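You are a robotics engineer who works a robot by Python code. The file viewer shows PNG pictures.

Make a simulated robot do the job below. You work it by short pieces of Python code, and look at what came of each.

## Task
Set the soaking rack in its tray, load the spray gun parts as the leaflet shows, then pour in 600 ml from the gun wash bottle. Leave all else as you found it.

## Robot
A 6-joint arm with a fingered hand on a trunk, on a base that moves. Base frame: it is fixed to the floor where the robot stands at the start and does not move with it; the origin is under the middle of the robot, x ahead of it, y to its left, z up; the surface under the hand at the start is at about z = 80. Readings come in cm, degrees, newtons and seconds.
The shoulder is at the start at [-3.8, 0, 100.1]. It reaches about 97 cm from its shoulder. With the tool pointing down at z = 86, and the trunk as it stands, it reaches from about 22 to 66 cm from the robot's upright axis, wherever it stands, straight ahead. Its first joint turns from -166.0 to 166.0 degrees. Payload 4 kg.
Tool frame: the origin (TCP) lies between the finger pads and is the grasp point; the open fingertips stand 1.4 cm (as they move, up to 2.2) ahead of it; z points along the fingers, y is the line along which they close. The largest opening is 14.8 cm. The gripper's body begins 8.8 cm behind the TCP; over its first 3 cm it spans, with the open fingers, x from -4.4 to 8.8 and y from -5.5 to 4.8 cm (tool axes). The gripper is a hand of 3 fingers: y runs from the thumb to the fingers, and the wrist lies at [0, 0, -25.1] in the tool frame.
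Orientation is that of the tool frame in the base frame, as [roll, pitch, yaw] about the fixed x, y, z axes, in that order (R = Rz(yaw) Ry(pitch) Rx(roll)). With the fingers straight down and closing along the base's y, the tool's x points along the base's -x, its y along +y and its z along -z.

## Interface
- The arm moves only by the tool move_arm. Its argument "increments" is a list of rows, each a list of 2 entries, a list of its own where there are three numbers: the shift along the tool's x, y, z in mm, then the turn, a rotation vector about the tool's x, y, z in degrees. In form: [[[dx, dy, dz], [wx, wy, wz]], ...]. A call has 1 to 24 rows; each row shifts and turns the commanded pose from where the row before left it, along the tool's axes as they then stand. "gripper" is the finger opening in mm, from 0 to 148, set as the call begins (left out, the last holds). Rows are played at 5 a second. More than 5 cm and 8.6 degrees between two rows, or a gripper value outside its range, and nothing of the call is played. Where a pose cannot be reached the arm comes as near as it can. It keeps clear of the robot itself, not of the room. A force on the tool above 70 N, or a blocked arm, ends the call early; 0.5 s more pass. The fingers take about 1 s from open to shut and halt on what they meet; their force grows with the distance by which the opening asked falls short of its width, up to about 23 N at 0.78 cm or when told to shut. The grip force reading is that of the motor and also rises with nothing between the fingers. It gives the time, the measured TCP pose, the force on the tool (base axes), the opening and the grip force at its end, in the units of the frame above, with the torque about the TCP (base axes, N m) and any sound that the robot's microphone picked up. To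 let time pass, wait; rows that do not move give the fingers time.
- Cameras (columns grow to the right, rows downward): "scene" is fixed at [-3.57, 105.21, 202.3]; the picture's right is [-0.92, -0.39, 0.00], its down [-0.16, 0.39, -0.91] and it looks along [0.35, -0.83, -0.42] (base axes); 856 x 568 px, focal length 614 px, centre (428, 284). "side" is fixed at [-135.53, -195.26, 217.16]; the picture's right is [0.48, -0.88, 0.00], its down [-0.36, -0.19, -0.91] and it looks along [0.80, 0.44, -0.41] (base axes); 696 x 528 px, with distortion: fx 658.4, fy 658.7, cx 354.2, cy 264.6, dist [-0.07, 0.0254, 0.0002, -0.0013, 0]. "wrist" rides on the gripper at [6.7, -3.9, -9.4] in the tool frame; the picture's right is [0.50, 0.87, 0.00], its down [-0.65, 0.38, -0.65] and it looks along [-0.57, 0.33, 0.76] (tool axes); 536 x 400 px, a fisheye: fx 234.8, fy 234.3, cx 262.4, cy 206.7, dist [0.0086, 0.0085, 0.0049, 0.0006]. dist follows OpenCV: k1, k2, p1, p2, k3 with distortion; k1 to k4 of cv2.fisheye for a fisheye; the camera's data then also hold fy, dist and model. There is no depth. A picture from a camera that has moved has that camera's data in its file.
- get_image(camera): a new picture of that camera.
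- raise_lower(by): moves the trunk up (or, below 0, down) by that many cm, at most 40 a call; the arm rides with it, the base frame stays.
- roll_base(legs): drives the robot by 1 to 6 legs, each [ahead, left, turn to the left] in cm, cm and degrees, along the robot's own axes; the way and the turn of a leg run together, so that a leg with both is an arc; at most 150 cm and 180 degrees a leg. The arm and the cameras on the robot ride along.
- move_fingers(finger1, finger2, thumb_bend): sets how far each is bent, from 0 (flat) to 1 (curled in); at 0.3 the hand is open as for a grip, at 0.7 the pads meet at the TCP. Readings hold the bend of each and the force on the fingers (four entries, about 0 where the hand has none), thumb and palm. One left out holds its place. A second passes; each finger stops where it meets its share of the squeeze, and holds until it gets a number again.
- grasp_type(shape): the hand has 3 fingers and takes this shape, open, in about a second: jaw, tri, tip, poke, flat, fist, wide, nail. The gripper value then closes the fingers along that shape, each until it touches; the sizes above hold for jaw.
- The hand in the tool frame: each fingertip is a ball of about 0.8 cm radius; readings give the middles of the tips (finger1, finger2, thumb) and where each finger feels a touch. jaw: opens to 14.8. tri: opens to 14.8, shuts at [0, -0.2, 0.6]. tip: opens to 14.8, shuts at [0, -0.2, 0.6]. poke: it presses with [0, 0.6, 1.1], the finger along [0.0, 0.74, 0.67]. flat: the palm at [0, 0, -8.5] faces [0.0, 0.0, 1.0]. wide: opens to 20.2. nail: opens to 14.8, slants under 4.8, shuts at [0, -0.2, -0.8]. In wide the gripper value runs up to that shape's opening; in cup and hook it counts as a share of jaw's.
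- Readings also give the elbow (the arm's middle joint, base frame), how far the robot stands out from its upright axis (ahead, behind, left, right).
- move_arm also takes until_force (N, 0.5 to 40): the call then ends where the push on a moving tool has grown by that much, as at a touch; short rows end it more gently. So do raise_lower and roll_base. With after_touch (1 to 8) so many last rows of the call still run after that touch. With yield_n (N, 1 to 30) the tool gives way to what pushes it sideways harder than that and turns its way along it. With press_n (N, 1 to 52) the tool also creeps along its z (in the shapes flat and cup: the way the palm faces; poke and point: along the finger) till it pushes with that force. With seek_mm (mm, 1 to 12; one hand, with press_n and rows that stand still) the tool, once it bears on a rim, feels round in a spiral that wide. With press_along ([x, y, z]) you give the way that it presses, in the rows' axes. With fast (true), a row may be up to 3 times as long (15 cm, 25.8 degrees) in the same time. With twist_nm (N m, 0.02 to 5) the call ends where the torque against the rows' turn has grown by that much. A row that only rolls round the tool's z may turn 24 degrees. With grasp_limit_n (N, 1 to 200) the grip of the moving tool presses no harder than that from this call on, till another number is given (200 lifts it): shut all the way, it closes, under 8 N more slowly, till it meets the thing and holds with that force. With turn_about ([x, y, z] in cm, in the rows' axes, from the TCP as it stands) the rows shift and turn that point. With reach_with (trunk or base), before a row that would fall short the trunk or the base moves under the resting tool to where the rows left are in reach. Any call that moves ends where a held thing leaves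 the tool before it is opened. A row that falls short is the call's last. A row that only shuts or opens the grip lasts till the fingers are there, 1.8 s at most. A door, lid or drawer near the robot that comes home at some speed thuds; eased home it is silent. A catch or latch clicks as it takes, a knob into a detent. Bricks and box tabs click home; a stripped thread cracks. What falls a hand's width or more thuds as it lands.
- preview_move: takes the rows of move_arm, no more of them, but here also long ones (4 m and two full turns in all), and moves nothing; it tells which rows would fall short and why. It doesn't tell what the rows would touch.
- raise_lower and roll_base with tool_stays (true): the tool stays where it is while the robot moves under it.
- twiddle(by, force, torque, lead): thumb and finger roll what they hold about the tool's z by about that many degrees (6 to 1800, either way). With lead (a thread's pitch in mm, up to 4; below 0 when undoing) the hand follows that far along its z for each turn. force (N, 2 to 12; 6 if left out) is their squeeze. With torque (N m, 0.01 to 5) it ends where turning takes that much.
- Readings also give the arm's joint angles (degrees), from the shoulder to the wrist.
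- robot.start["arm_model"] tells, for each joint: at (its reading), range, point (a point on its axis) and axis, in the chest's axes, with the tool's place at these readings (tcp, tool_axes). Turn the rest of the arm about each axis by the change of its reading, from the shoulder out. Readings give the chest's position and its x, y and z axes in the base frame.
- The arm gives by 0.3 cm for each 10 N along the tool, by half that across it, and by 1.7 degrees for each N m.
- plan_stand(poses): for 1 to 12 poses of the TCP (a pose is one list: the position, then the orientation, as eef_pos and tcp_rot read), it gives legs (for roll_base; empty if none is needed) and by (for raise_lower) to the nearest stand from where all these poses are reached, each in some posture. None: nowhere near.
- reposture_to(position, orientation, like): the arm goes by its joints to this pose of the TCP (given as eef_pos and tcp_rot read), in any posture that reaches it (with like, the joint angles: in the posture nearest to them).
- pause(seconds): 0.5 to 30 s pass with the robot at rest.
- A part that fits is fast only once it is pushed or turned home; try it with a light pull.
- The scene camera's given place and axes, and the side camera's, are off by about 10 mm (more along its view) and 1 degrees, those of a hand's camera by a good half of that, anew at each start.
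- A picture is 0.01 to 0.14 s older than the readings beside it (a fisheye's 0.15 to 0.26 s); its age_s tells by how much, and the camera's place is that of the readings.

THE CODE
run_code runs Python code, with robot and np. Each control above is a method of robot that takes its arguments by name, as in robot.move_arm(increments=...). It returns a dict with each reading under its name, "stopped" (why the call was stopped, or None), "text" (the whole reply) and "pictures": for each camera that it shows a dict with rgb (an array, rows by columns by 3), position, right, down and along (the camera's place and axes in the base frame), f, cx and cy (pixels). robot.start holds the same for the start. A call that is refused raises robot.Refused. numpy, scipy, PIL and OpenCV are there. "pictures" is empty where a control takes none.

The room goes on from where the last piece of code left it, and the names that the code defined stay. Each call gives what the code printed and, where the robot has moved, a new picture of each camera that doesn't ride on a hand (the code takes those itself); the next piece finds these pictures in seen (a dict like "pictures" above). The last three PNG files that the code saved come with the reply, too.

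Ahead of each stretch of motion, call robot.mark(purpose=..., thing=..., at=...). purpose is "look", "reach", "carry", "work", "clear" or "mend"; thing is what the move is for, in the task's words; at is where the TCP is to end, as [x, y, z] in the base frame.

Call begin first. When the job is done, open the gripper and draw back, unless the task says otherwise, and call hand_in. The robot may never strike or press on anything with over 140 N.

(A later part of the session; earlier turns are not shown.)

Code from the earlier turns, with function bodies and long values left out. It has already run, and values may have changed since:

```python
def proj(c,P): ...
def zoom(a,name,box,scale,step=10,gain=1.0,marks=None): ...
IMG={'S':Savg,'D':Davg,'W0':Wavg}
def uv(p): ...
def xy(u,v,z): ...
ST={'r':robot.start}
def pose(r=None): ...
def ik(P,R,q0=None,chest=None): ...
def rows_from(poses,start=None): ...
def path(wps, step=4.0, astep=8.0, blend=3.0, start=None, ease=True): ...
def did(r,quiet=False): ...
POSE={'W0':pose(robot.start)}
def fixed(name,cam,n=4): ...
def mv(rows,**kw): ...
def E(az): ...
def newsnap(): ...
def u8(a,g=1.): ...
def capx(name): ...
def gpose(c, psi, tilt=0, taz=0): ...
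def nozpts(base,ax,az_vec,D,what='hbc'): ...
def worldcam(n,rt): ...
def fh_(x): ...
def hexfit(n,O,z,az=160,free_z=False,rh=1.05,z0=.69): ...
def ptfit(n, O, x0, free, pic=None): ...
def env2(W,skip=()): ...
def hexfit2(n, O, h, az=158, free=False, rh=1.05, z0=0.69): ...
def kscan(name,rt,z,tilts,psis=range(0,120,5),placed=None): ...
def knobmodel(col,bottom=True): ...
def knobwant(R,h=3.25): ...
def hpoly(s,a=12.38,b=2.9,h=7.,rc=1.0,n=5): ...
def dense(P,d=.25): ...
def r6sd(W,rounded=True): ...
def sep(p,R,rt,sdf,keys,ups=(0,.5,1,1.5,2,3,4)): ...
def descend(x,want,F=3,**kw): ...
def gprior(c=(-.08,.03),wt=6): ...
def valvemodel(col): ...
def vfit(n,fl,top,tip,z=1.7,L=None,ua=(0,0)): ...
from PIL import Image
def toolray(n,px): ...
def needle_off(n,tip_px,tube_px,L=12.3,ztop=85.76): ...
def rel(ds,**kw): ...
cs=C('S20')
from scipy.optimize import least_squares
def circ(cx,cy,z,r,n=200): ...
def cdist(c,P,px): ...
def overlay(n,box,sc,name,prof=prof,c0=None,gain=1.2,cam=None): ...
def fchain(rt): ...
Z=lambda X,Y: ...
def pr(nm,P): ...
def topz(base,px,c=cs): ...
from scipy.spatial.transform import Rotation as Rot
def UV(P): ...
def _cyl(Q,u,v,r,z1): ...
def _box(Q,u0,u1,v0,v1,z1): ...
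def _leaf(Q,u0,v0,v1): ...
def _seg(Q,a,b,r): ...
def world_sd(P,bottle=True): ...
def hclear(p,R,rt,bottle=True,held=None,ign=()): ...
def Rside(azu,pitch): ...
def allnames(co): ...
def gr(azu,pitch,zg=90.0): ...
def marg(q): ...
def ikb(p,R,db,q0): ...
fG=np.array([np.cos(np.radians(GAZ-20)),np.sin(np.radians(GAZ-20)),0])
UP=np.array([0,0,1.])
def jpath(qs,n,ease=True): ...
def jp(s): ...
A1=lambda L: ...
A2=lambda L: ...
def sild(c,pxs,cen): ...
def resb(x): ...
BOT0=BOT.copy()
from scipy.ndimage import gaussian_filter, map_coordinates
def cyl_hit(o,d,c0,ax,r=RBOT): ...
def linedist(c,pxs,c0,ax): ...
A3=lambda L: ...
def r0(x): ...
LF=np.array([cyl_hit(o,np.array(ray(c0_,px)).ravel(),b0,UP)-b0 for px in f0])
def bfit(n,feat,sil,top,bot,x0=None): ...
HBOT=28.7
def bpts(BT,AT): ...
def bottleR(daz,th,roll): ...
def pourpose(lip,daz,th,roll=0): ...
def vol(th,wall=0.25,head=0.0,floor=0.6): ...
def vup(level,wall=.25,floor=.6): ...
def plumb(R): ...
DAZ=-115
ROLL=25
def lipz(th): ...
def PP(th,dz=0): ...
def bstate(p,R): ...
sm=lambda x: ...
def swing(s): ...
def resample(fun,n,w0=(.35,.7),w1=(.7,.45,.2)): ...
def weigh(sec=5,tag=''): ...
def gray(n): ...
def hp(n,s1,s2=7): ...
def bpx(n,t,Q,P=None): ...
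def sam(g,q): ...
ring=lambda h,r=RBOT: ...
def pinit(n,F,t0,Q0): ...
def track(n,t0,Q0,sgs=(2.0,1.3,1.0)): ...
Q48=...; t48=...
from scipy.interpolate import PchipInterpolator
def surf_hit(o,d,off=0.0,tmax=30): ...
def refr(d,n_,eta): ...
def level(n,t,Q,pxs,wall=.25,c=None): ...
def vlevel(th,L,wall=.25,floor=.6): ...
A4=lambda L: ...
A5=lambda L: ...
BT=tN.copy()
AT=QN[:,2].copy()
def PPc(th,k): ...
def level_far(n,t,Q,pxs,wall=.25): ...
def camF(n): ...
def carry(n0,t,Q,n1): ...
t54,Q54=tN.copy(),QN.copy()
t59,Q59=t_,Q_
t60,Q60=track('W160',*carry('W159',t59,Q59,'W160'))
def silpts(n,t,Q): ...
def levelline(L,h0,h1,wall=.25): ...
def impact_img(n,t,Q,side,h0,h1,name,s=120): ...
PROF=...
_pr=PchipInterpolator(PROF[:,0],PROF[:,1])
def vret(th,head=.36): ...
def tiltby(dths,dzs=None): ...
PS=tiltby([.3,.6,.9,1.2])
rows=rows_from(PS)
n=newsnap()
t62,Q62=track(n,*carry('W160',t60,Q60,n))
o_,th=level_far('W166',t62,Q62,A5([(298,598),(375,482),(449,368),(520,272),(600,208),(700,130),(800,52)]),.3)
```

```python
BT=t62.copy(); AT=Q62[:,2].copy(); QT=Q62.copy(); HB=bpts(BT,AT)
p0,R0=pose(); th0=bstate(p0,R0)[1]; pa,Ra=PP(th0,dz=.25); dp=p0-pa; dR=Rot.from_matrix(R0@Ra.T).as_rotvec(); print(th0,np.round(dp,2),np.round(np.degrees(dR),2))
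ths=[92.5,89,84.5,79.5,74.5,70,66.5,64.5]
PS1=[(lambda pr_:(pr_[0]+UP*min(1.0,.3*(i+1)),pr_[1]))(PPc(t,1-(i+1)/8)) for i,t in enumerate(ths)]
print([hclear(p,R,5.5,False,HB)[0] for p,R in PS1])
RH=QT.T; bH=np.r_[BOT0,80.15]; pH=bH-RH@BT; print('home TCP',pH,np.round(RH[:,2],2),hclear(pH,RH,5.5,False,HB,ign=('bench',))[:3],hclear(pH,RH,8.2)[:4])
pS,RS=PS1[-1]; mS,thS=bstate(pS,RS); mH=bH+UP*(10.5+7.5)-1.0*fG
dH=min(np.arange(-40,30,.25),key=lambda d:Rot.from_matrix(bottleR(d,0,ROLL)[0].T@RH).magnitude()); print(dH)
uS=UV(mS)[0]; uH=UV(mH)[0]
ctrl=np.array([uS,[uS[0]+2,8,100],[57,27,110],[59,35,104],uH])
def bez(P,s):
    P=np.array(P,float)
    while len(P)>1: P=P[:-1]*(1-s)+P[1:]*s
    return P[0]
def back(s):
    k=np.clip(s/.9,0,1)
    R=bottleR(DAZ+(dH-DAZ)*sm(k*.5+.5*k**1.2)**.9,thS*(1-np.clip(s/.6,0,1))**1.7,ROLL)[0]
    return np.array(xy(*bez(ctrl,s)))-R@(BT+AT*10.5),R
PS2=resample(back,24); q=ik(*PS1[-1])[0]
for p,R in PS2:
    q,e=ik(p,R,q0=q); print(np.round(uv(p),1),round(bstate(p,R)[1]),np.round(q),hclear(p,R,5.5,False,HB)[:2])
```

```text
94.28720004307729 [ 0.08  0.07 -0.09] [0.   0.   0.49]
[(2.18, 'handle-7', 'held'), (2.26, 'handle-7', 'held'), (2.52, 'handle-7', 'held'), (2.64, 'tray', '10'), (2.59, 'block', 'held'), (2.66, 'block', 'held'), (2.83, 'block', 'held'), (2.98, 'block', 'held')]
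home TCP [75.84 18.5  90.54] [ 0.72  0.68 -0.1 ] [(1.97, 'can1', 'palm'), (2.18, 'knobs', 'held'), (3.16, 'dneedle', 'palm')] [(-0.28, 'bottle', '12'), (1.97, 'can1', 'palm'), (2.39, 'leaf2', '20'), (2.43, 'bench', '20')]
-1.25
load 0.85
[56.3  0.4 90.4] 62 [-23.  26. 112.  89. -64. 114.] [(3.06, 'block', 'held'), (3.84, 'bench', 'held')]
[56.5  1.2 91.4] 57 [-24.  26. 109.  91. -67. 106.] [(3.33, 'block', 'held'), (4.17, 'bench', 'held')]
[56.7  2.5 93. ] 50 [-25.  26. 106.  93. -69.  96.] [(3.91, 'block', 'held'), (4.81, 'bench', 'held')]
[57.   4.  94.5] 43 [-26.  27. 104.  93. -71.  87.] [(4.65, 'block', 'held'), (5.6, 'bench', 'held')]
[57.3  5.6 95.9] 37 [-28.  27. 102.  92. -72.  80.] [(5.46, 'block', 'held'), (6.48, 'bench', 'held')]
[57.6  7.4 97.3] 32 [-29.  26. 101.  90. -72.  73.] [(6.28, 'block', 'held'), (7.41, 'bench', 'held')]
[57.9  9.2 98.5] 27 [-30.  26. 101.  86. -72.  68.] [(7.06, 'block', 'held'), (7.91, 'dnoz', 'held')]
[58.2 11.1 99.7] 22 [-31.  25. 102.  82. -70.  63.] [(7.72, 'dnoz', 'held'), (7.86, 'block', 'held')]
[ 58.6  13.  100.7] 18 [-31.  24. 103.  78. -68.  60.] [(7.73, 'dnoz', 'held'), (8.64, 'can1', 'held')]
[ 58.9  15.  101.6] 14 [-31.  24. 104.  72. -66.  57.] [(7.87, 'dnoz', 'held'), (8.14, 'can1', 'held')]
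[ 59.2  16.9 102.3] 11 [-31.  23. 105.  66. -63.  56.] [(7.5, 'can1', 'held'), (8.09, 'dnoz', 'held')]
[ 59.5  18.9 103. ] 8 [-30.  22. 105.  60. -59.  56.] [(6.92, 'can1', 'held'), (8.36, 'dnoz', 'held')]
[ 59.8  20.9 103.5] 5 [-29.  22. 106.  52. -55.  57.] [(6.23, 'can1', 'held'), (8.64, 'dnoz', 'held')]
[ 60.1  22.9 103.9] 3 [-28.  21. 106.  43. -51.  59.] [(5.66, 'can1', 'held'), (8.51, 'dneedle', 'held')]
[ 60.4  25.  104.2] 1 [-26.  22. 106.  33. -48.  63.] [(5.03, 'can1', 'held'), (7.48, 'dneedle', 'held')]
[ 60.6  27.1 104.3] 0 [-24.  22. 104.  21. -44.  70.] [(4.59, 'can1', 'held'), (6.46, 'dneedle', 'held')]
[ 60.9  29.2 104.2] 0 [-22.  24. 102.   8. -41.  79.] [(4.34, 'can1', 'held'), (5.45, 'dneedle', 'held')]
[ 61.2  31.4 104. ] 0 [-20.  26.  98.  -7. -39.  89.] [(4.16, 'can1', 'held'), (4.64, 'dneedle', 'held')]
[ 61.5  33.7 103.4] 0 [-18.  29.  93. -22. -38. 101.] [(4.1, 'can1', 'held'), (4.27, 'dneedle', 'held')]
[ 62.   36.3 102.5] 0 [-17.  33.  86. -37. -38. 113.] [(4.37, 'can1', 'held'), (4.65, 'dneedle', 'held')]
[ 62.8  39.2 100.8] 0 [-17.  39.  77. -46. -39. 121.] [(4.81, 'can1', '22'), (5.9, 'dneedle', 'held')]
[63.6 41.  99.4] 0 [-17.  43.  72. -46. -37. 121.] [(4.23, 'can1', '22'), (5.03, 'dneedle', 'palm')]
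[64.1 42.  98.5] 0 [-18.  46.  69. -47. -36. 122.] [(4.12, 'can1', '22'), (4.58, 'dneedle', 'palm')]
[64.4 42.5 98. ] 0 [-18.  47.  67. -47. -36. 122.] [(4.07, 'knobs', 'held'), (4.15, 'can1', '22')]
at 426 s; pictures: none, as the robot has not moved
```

```python
dH=-5.0
PS2=resample(back,24)
print(min(hclear(p,R,5.5,False,HB)[0] for p,R in PS2))
rows1=rows_from(PS1); rows2=rows_from(PS2,start=PS1[-1])
print(robot.preview_move(increments=rows_from(PS1[1::2]+PS2[:4]+PS2[5::2]))['text'][:100])
robot.mark(purpose='work',thing='gun wash bottle (end the pour)',at=[float(x) for x in PS1[-1][0]])
r=mv(rows1)
if r['stopped'] is None:
    robot.mark(purpose='carry',thing='gun wash bottle (back to its place)',at=[float(x) for x in pH])
    r=mv(rows2)
    r=weigh(4,'upright')
n=newsnap(); print(n); fixed('S31','scene',n=8); fixed('D31','side',n=8)
Image.fromarray(u8(IMG[n])).resize((1072,800),Image.LANCZOS).save('w.png')
zoom(IMG['S31'],'z1.png',(240,400,320,535),8,10,1.3)
zoom(IMG['S31'],'z2.png',(415,385,555,500),8,10,1.4)
```

```text
load 0.83
(3.06, 'block', 'held')
every row is in reach
fingertips at the last pose, as now bent (base frame): [[76.6, 16.3, 99.0], [7
t 430.3 pos [ 53.07 -19.18  89.79] uv [56.43  0.13] psi 252.4 zax [0.572, -0.704, -0.421] F [0.3, -0.9, -5.7] T [-0.11, 0.01, 0.01] w 6.4 gf 22.5 ff [21.3, 16.9, 0.0, 0.0, 34.0, 0.0] q [-22.1, 25.7, 0.0, 112.6, 87.0, -63.5, 117.7] STOP: None
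   > touch: [[3.18, 2.46, -1.88], [-3.35, 2.37, -1.19], [0.01, -4.69, -0.26]]
   > joints allow a turn about the tool's z of: [50.0, -290.0]
   > stops so far: 1
t 435.6 pos [74.99 17.83 97.86] uv [64.37 42.4 ] psi 120.9 zax [0.763, 0.638, -0.099] F [0.0, -0.6, -4.5] T [0.04, -0.09, 0.02] w 6.23 gf 22.5 ff [22.6, 17.1, 0.1, 0.1, 39.6, 0.0] q [-19.2, 45.8, 0.0, 69.4, -38.4, -34.6, 114.8] STOP: None
   > touch: [[3.0, 2.41, -2.11], [-3.26, 2.32, -1.25], [0.0, -4.99, -1.71]]
   > joints allow a turn about the tool's z of: [50.0, -280.0]
   > stops so far: 1
upright t 439.6 tilt 0.36 mean F [0.01, -0.09, -4.74] T [-0.02, -0.12, -0.02] mouth [ 62.21  41.55 116.15] ff [22.7, 18.1, 0.0, 0.1, 40.8, 0.1] touch [[3.04, 2.33, -2.11], [-3.36, 2.18, -1.25], [0.02, -4.98, -1.74]]
W168
at 440 s; pictures: scene, side, w.png, z1.png, z2.png
```

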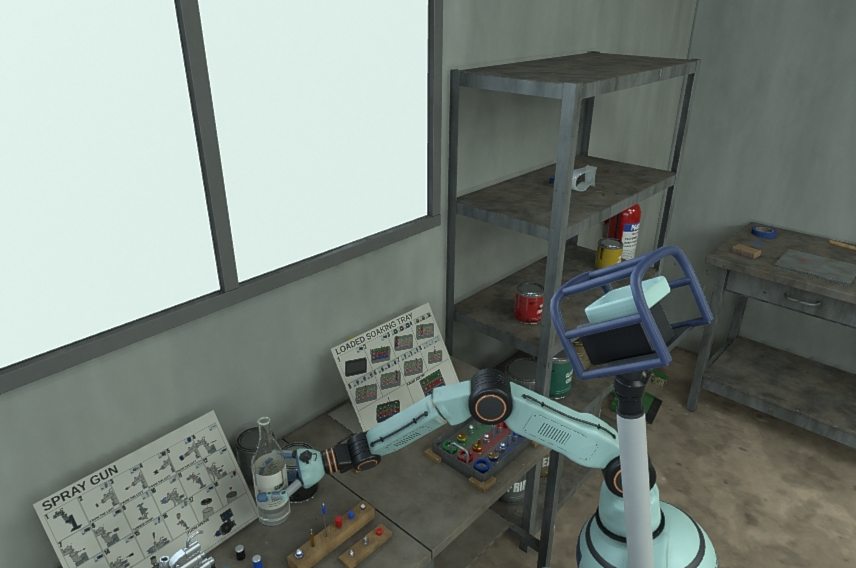

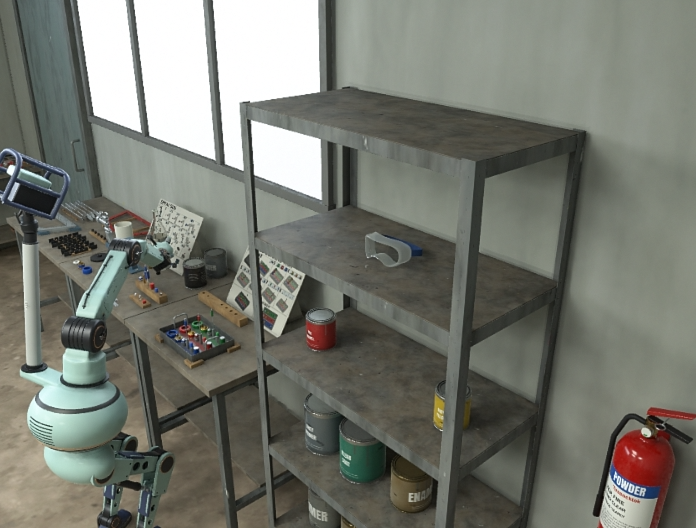

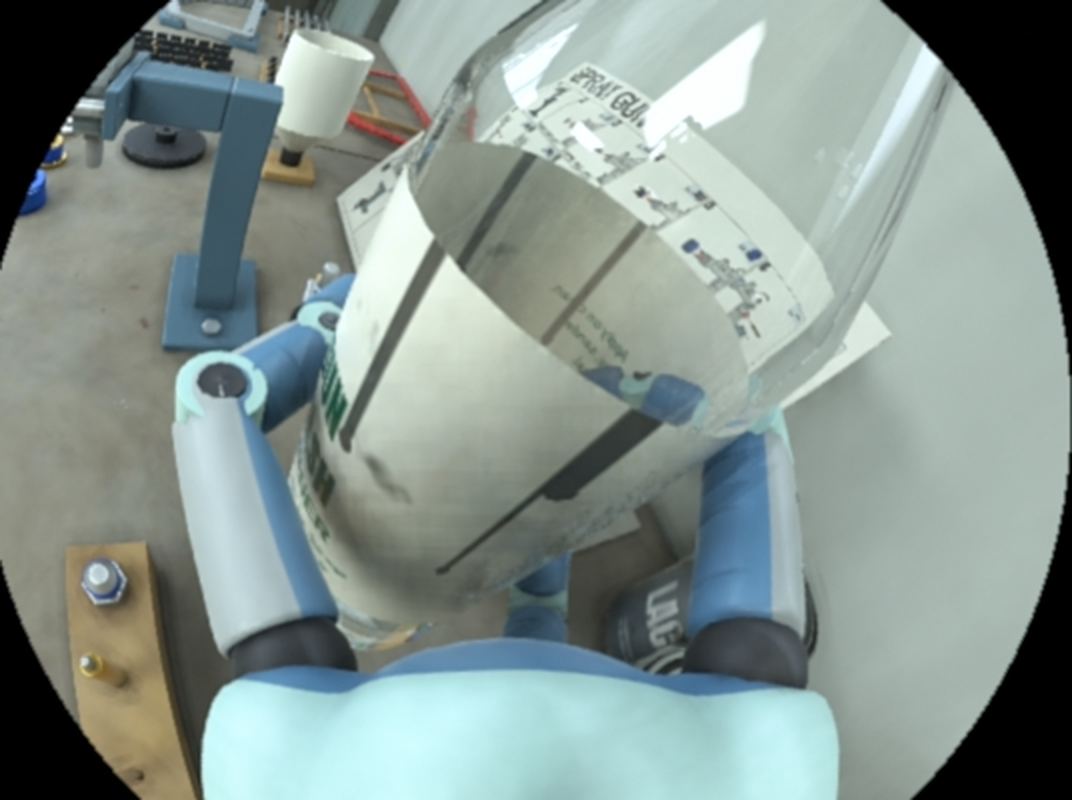

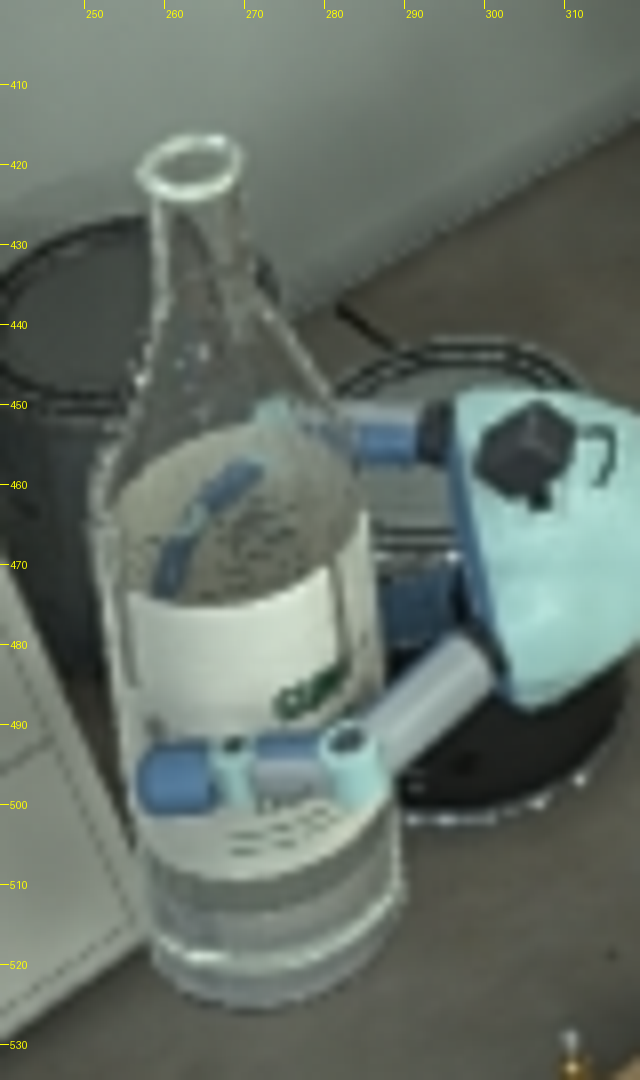

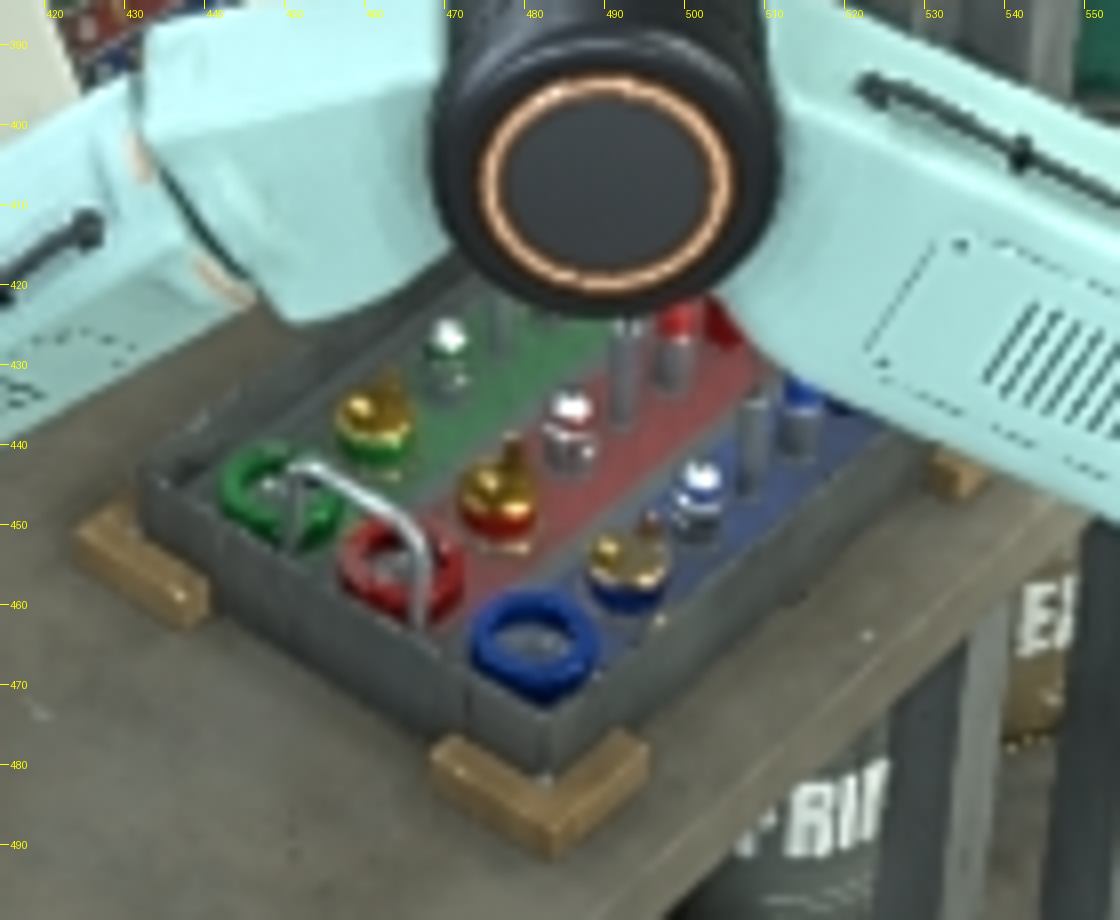

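```python
D2=lambda L:{i:(X/2-.5,Y/2-.5) for i,(X,Y) in L.items()}
t_,Q_=pinit('W168',D2({0:(435,238),1:(447,254),2:(346,441),3:(633,409),4:(662,423),5:(560,499),6:(443,570)}),*carry('W166',t62,Q62,'W168'))
tF,QF=track('W168',t_,Q_)
p,R=POSE['W168']; Qw=R@QF; tw=p+R@tF; print('base',np.round(tw,2),'axis',np.round(Qw[:,2],3),'spin',round(np.degrees(np.arctan2(Qw[1,0],Qw[0,0])),1))
print('mouth px',proj(cs,tw+Qw[:,2]*HBOT)+[.9,.9],'seen (263.4,420.3)')
for nm,px,r_ in (('label bottom',[(259.5,506.5),(268,509.5),(277,507.8),(284,503.5)],3.81),('level',[(260,510.7),(268,513.4),(277,511.8),(285,507)],3.6)):
    s=least_squares(lambda x:cdist(cs,tw+circ(0,0,x[0],r_,1500)@Qw.T,px),[4.5]); print(nm,np.round(s.x,2),np.round(s.fun,1))
mk=np.vstack([bpx('W168',tF,QF,P) for P in (LF,ring(15.99),silpts('W168',tF,QF))])
zoom(IMG['W168'],'z1.png',(130,0,500,330),3,20,1.0,marks=[m for m in mk])
```

```text
W168 corr 0.98 base [-10.68  -1.63  -1.01] axis [ 0.99  0.02 -0.13] tilt 1.87 mouth [ 61.42  41.08 115.96]
base [72.7  17.71 87.27] axis [-0.03 -0.    1.  ] spin -4.0
mouth px [[265.   420.95]] seen (263.4,420.3)
label bottom [5.61] [0.1 0.2 0.  0.1]
level [4.06] [0.2 0.  0.3 0.1]
at 440 s; pictures: z1.png
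```

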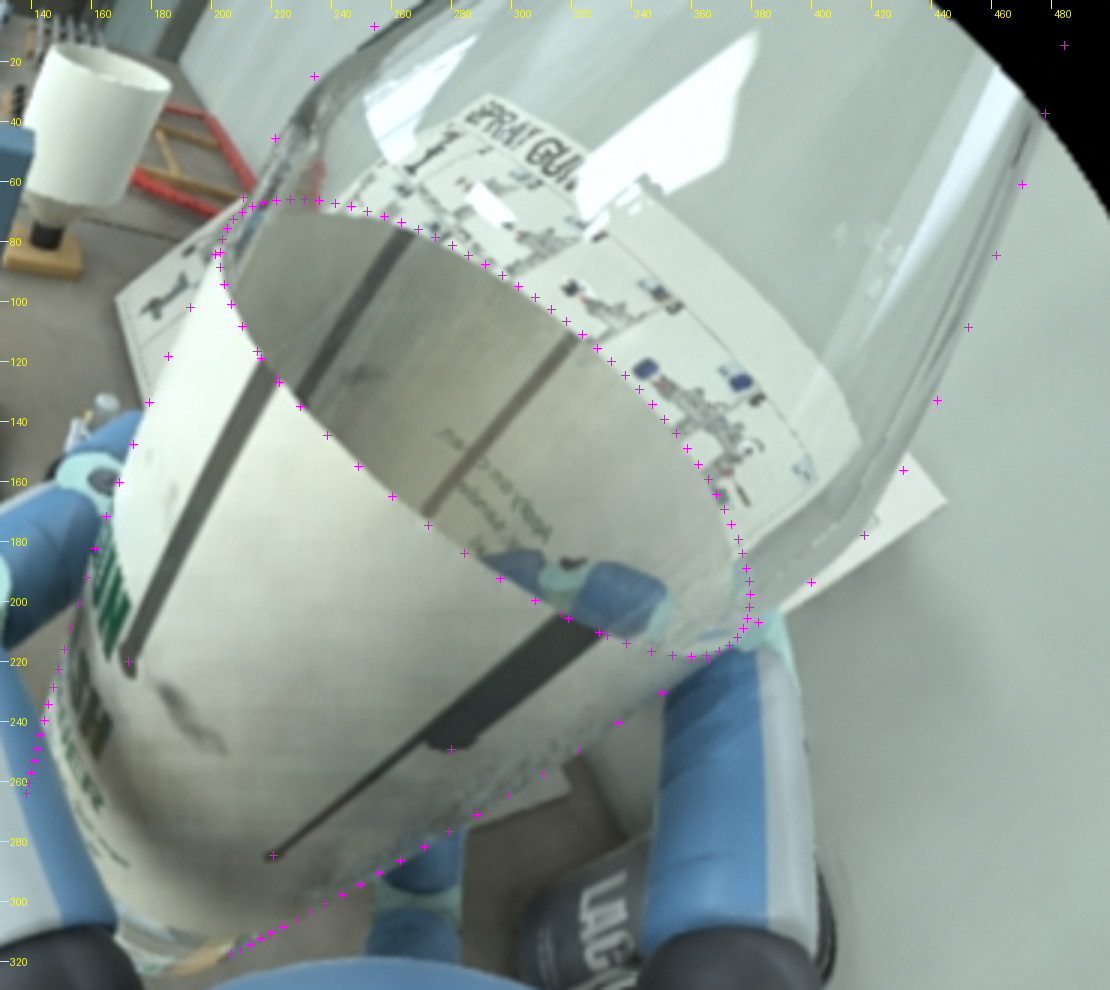

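```python
BT=tF.copy(); AT=QF[:,2].copy(); HB=bpts(BT,AT)
p0,R0=pose(); Rp=plumb(R0); R1=Rot.from_rotvec(.8*Rot.from_matrix(Rp@R0.T).as_rotvec()).as_matrix()@R0
pD=np.r_[BOT0,80.15]-R1@BT; print(pD,hclear(pD,R1,5.5,False,HB,ign=('bench',))[:3])
PS=path([(pD+UP*3.5,R1),(pD+UP*1.1,R1)],step=1.6,blend=1)
print(min(hclear(p,R,5.5,False,HB)[0] for p,R in PS))
robot.mark(purpose='carry',thing='gun wash bottle (back to its place)',at=[float(x) for x in pD])
r=mv(rows_from(PS))
r=rel([(0,0,-.3)]*2+[(0,0,-.2)]*6+[(0,0,0)],until_force=4.0)
r=weigh(1,'set down')
n=newsnap(); print(n)
Image.fromarray(u8(IMG[n])).resize((1072,800),Image.LANCZOS).save('w.png')
```

```text
[76.2  18.37 90.66] [(2.18, 'knobs', 'held'), (2.25, 'can1', 'palm'), (2.89, 'dneedle', 'palm')]
(1.13, 'bench', 'held')
t 441.0 pos [76.17 18.15 91.8 ] uv [65.37 43.11] psi 119.2 zax [0.758, 0.641, -0.119] F [-0.3, -0.3, -5.4] T [0.01, -0.12, 0.0] w 6.25 gf 22.8 ff [22.5, 18.9, 0.1, 0.0, 41.4, 0.0] q [-18.7, 53.1, 0.0, 64.3, -38.2, -35.6, 114.5] STOP: None
   > touch: [[3.08, 2.32, -2.08], [-3.36, 2.15, -1.35], [0.03, -5.07, -1.79]]
   > joints allow a turn about the tool's z of: [50.0, -280.0]
   > stops so far: 1
t 443.1 pos [76.   18.   90.31] uv [65.26 42.91] psi 118.4 zax [0.76, 0.638, -0.125] F [0.1, -0.5, -3.0] T [0.06, -0.11, 0.02] w 6.25 gf 23.0 ff [22.2, 19.6, 0.0, 0.0, 41.7, 0.0] q [-18.6, 54.3, 0.0, 64.1, -37.7, -36.1, 114.0] STOP: stopped in row 8: the force on the tool changed by as much as was asked; the commanded pose now lies on the row's line, as far along as the tool got
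   > touch: [[3.1, 2.21, -2.11], [-3.34, 2.19, -1.31], [0.01, -5.05, -1.8]]
   > joints allow a turn about the tool's z of: [60.0, -280.0]
   > stops so far: 1
   > stopped in row 8: the force on the tool changed by as much as was asked; the commanded pose now lies on the row's line, as far along as the tool got
set down t 444.1 tilt 0.2 mean F [-0.35, -0.03, -3.05] T [0.03, -0.11, -0.02] mouth [ 62.79  41.58 108.51] ff [21.9, 19.6, 0.0, 0.1, 41.7, 0.0] touch [[3.12, 2.29, -2.14], [-3.26, 2.22, -1.27], [-0.06, -5.11, -1.62]]
W171
at 444 s; pictures: scene, side, w.png
```

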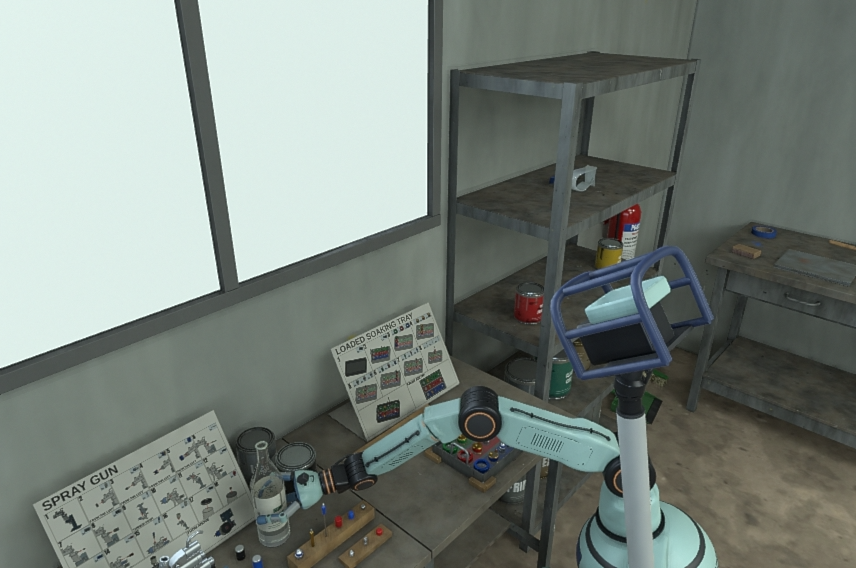

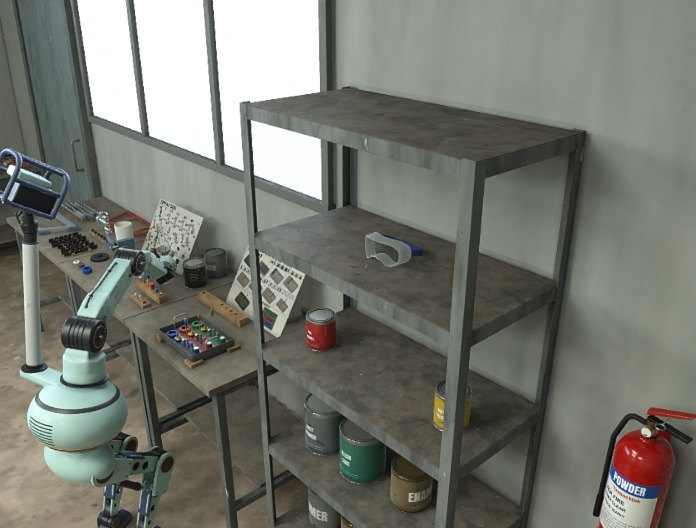

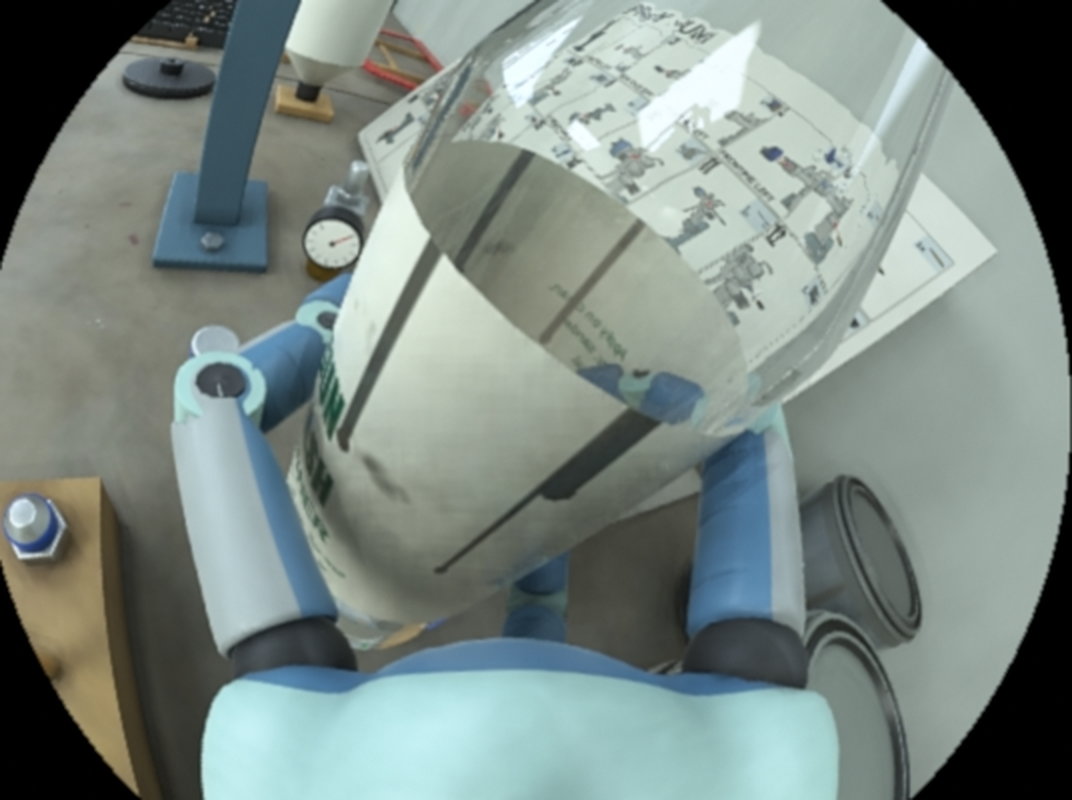

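```python
r=rel([(0,0,-.07),(0,0,0)])
p,R=pose()
robot.mark(purpose='clear',thing='gun wash bottle',at=[float(x) for x in p-12*fG+13*UP])
r=mv([[[0,0,0],[0,0,0]]]*2+[[[0,1.0,-1.0],[0,0,0]]]*3+[[[0,0,0],[0,0,0]]]*2,gripper=148)
print({k:v for k,v in ST['r'].items() if k in('bend','finger forces','touch','fingertips')})
n=newsnap(); print(n)
Image.fromarray(u8(IMG[n])).resize((1072,800),Image.LANCZOS).save('w.png')
```

```text
t 444.6 pos [76.02 18.   90.31] uv [65.28 42.91] psi 118.6 zax [0.76, 0.638, -0.123] F [-0.5, 0.7, -1.2] T [0.03, -0.03, 0.01] w 6.26 gf 23.3 ff [21.6, 20.1, 0.0, 0.0, 41.8, 0.0] q [-18.6, 54.4, 0.0, 64.0, -37.8, -36.1, 114.0] STOP: None
   > touch: [[3.11, 2.29, -2.11], [-3.3, 2.18, -1.36], [0.03, -5.09, -1.76]]
   > joints allow a turn about the tool's z of: [60.0, -280.0]
   > stops so far: 1
t 447.4 pos [76.06 17.83 90.45] uv [65.37 42.77] psi 118.7 zax [0.759, 0.639, -0.123] F [0.1, -0.4, -0.3] T [0.0, -0.01, -0.02] w 14.7 gf 0.1 ff [0.1, 0.1, 0.0, 0.0, 0.0, 0.0] q [-18.3, 54.2, 0.0, 64.3, -38.1, -36.4, 114.2] STOP: None
   > mean force: [-0.31, -0.23, -0.41]
   > joints allow a turn about the tool's z of: [50.0, -280.0]
   > stops so far: 1
{'bend': [0.3, 0.3, 0.3], 'finger forces': [0.1, 0.1, 0.0, 0.0, 0.0, 0.0], 'fingertips': [[7.11, 4.15, 0.59], [-7.1, 4.11, 0.66], [0.02, -8.12, 0.6]]}
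W172
at 447 s; pictures: scene, side, w.png
```

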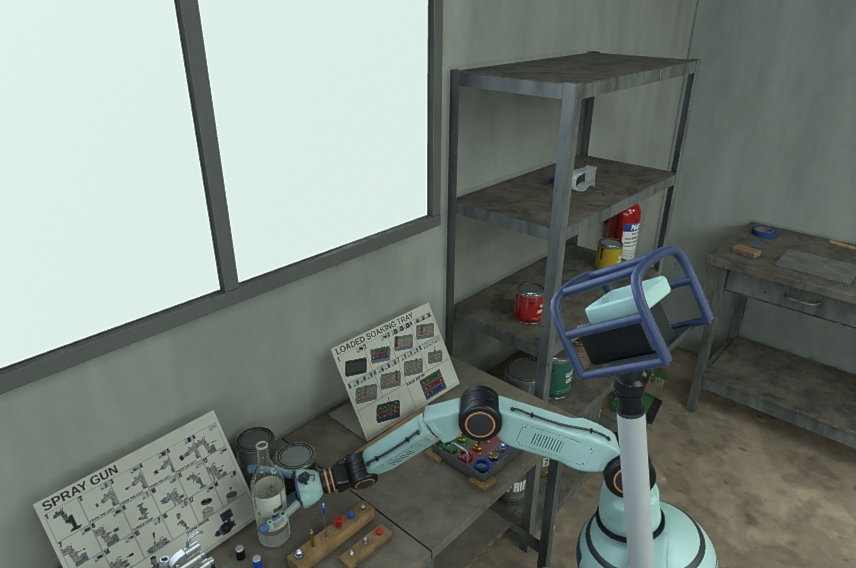

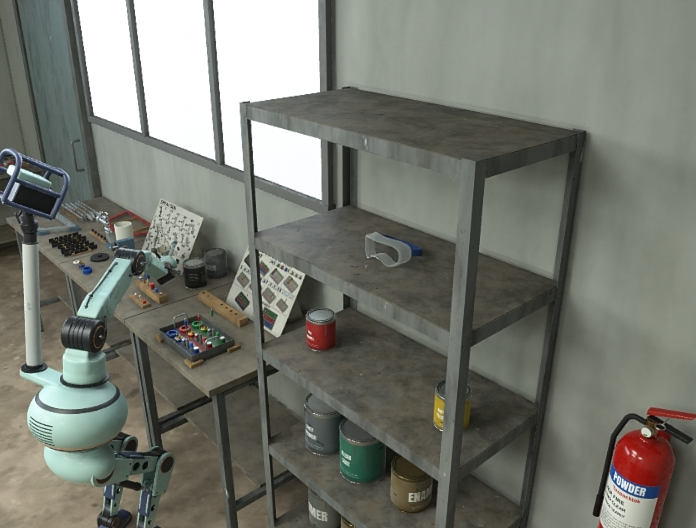

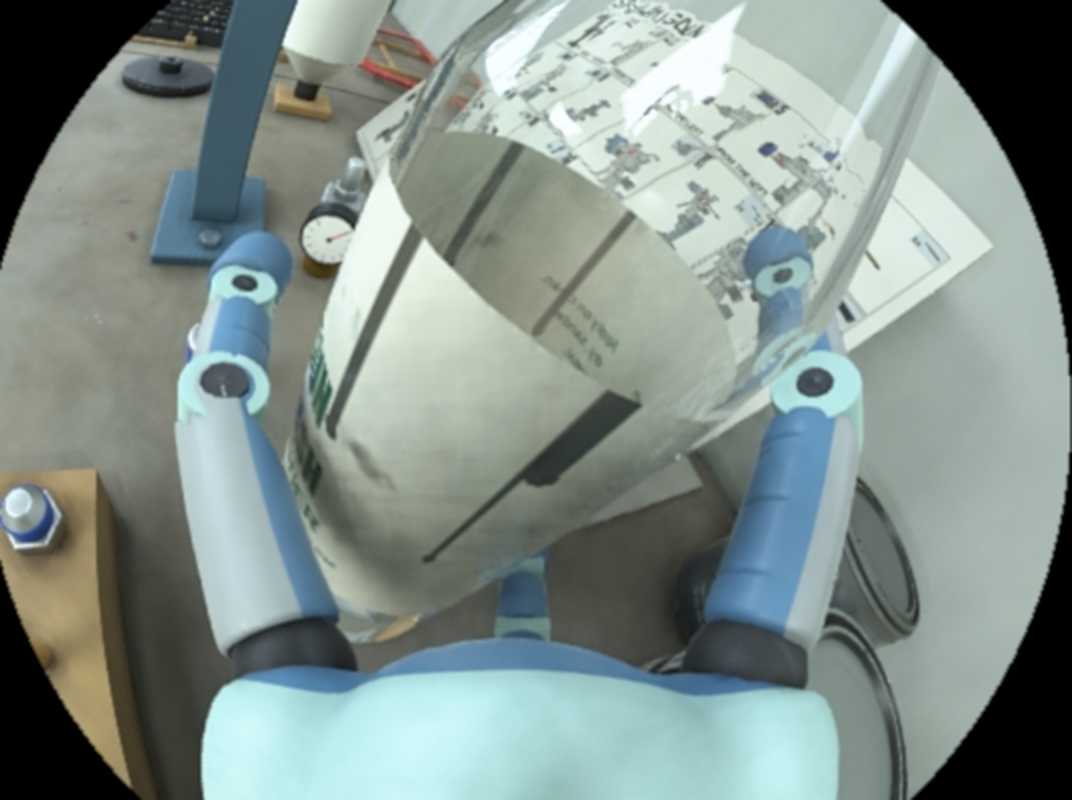

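```python
t_,Q_=pinit('W172',D2({0:(412,223),1:(422,238),2:(331,428),3:(610,390),4:(642,404),5:(541,486),6:(428,559)}),*carry('W168',tF,QF,'W172'))
tE,QE=track('W172',t_,Q_); p,R=POSE['W172']; bw=p+R@tE; print('base',np.round(bw,2),'spin',round(np.degrees(np.arctan2((R@QE)[1,0],(R@QE)[0,0])),1)); BOT=(bw+R@QE[:,2]*10)[:2]
fH=np.r_[R[:2,2]/np.linalg.norm(R[:2,2]),0]
seq=[(p-b*fH+u*UP,R) for b,u in ((.4,.15),(1.2,.6),(2.4,1.5),(3.8,2.9),(5.3,4.8),(7,7.2),(8.8,9.6),(11,12.2),(13.5,14.6),(16,16.6),(18.2,18.1),(19.5,18.8),(20,19))]
for a,b in seq: print(np.round(uv(a),1),hclear(a,b,8.2)[:3])
rows=rows_from(seq); t=robot.preview_move(increments=rows)['text']; print(t[:60])
if min(hclear(a,b,8.2,ign=('bottle',))[0][0] for a,b in seq)>1.2 and t.startswith('every'):
    robot.mark(purpose='clear',thing='gun wash bottle',at=[float(x) for x in seq[-1][0]])
    r=mv(rows)
    r=robot.pause(seconds=1); did(r)
    fixed('S32','scene',n=10); fixed('D32','side',n=10); n=newsnap()
    Image.fromarray(u8(IMG[n])).resize((1072,800),Image.LANCZOS).save('w.png')
    zoom(IMG['S32'],'z1.png',(215,415,405,568),6,10,1.3)
    zoom(IMG['D32'],'z2.png',(140,290,245,375),10,10,1.1)
```

```text
W172 corr 0.964 base [-10.54  -1.97  -0.61] axis [ 0.99  0.02 -0.13] tilt 0.64 mouth [ 62.72  41.73 108.72]
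base [73.48 17.93 80.02] spin -3.7
[65.2 42.4 90.6] [(0.39, 'bottle', '12'), (1.96, 'can1', 'palm'), (2.45, 'bench', '20')]
[64.8 41.7 91. ] [(0.51, 'bottle', '11'), (2.12, 'can1', 'palm'), (2.88, 'dneedle', 'palm')]
[64.2 40.7 92. ] [(0.85, 'bottle', '11'), (2.64, 'can1', 'palm'), (2.94, 'dneedle', 'palm')]
[63.5 39.5 93.4] [(1.53, 'bottle', '20'), (2.48, 'can1', '22'), (2.88, 'dneedle', 'palm')]
[62.7 38.2 95.2] [(2.16, 'bottle', '20'), (2.29, 'can1', '21'), (2.6, 'dneedle', 't2')]
[61.9 36.7 97.6] [(2.08, 'can1', '21'), (2.99, 'bottle', 't0'), (3.24, 'dneedle', 't2')]
[ 61.   35.1 100. ] [(2.19, 'can1', '20'), (4.44, 'bottle', '20'), (5.13, 'dneedle', 't2')]
[ 59.9  33.2 102.6] [(3.98, 'can1', '20'), (6.21, 'bottle', '20'), (7.35, 'dneedle', 't1')]
[ 58.6  31.1 105. ] [(6.41, 'can1', '20'), (8.41, 'bottle', '20'), (9.48, 'dneedle', 't0')]
[ 57.4  28.9 107. ] [(8.79, 'can1', '20'), (10.88, 'bottle', '20'), (11.5, 'dneedle', 't0')]
[ 56.3  27.  108.6] [(10.83, 'can1', '20'), (13.21, 'bottle', '20'), (13.29, 'dneedle', 't0')]
[ 55.7  25.9 109.2] [(11.95, 'can1', '20'), (14.29, 'dneedle', 't0'), (14.58, 'bottle', '20')]
[ 55.4  25.4 109.4] [(12.33, 'can1', '20'), (14.63, 'dneedle', 't0'), (15.09, 'bottle', '20')]
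every row is in reach
fingertips at the last pose, as now be
t 450.5 pos [ 60.62   4.77 109.52] uv [55.33 25.22] psi 118.7 zax [0.759, 0.639, -0.123] F [1.2, 0.4, 0.0] T [-0.01, 0.03, 0.0] w 14.7 gf 0.0 ff [0.0, 0.1, 0.0, 0.0, 0.0, 0.0] q [-9.8, 12.2, 0.0, 108.7, -46.9, -43.2, 120.2] STOP: None
   > joints allow a turn about the tool's z of: [50.0, -290.0]
   > stops so far: 1
t 451.5 pos [ 60.62   4.77 109.54] uv [55.33 25.22] psi 118.6 zax [0.76, 0.638, -0.123] F [-0.1, 0.1, 0.6] T [0.01, 0.0, -0.03] w 14.7 gf 0.1 ff [0.1, 0.1, 0.1, 0.1, 0.0, 0.1] q [-9.8, 12.2, 0.0, 108.7, -47.0, -43.2, 120.3] STOP: None
   > mean force: [-0.23, -0.01, 0.19]
   > stops so far: 1
at 451 s; pictures: scene, side, w.png, z1.png, z2.png
```

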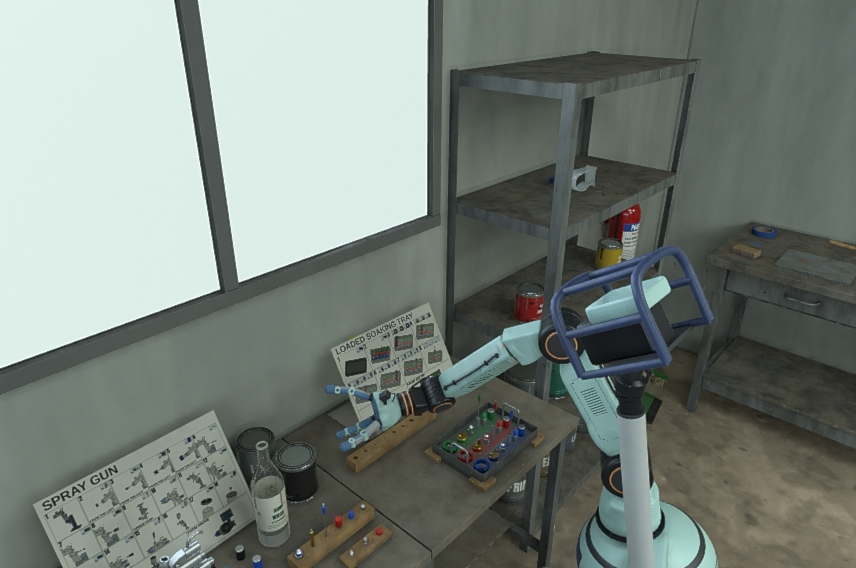

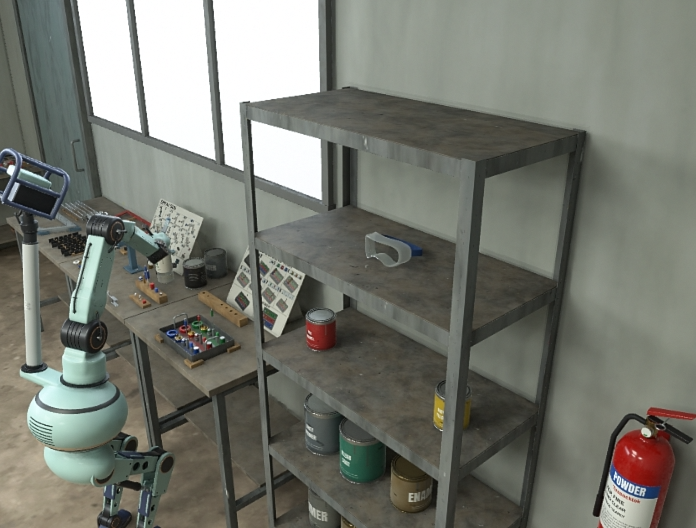

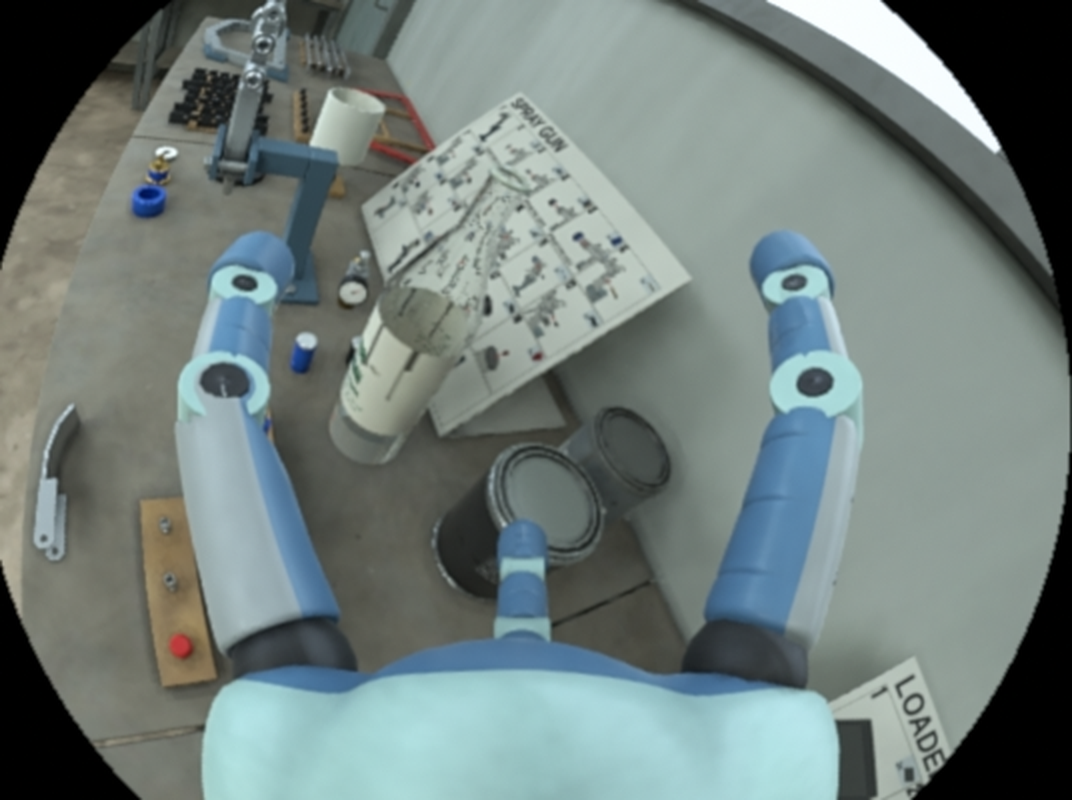

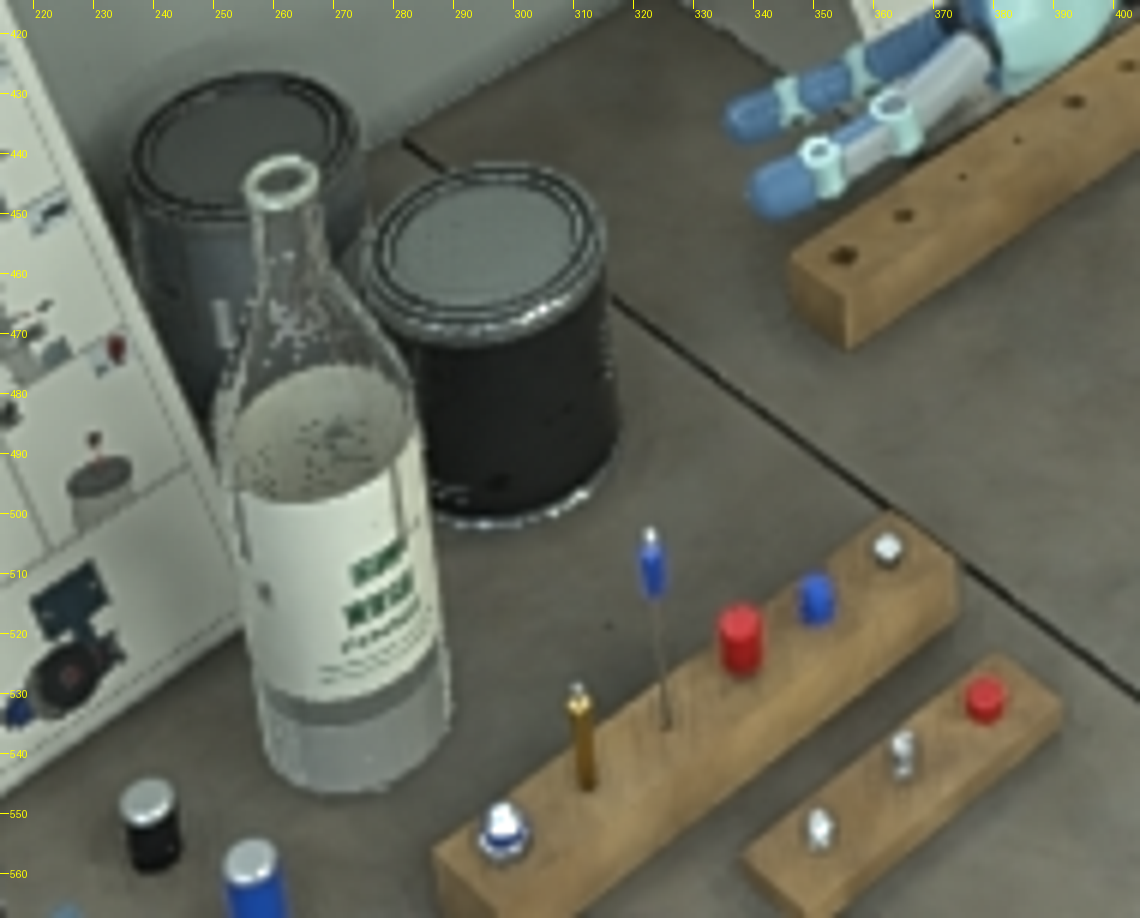

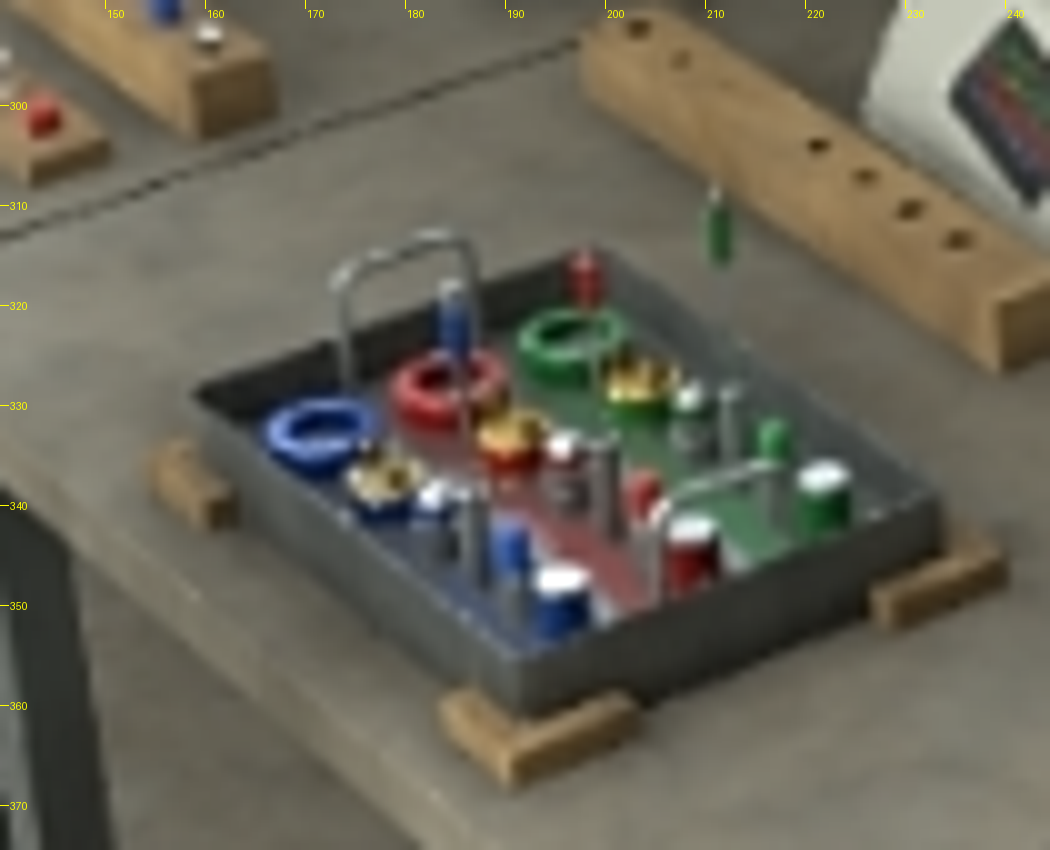

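```python
def side_by(ns,box,sc,name,g=1.4):
    ims=[]
    for n in ns:
        a=np.asarray(IMG[n],float)[box[1]:box[3],box[0]:box[2]]; ims.append(Image.fromarray(np.clip(a*g,0,255).astype(np.uint8)).resize(((box[2]-box[0])*sc,(box[3]-box[1])*sc),Image.LANCZOS))
    S_=Image.new('RGB',(sum(i.width for i in ims),ims[0].height)); x=0
    for i in ims: S_.paste(i,(x,0)); x+=i.width
    S_.save(name)
side_by(['S23','S32'],(405,385,560,505),6,'z1.png')
def dif(a,b):
    A_=gaussian_filter(np.asarray(IMG[a],float),(.7,.7,0)); B_=gaussian_filter(np.asarray(IMG[b],float),(.7,.7,0)); B_*=np.median(A_/(B_+1e-6))
    return np.clip(np.abs(A_-B_).max(2)*5,0,255).astype(np.uint8)
Image.fromarray(dif('S','S32')).resize((1284,852)).save('z2.png')
Image.fromarray(dif('D','D32')).resize((1044,792)).save('z3.png')
```

```text
at 451 s; pictures: z1.png, z2.png, z3.png
```

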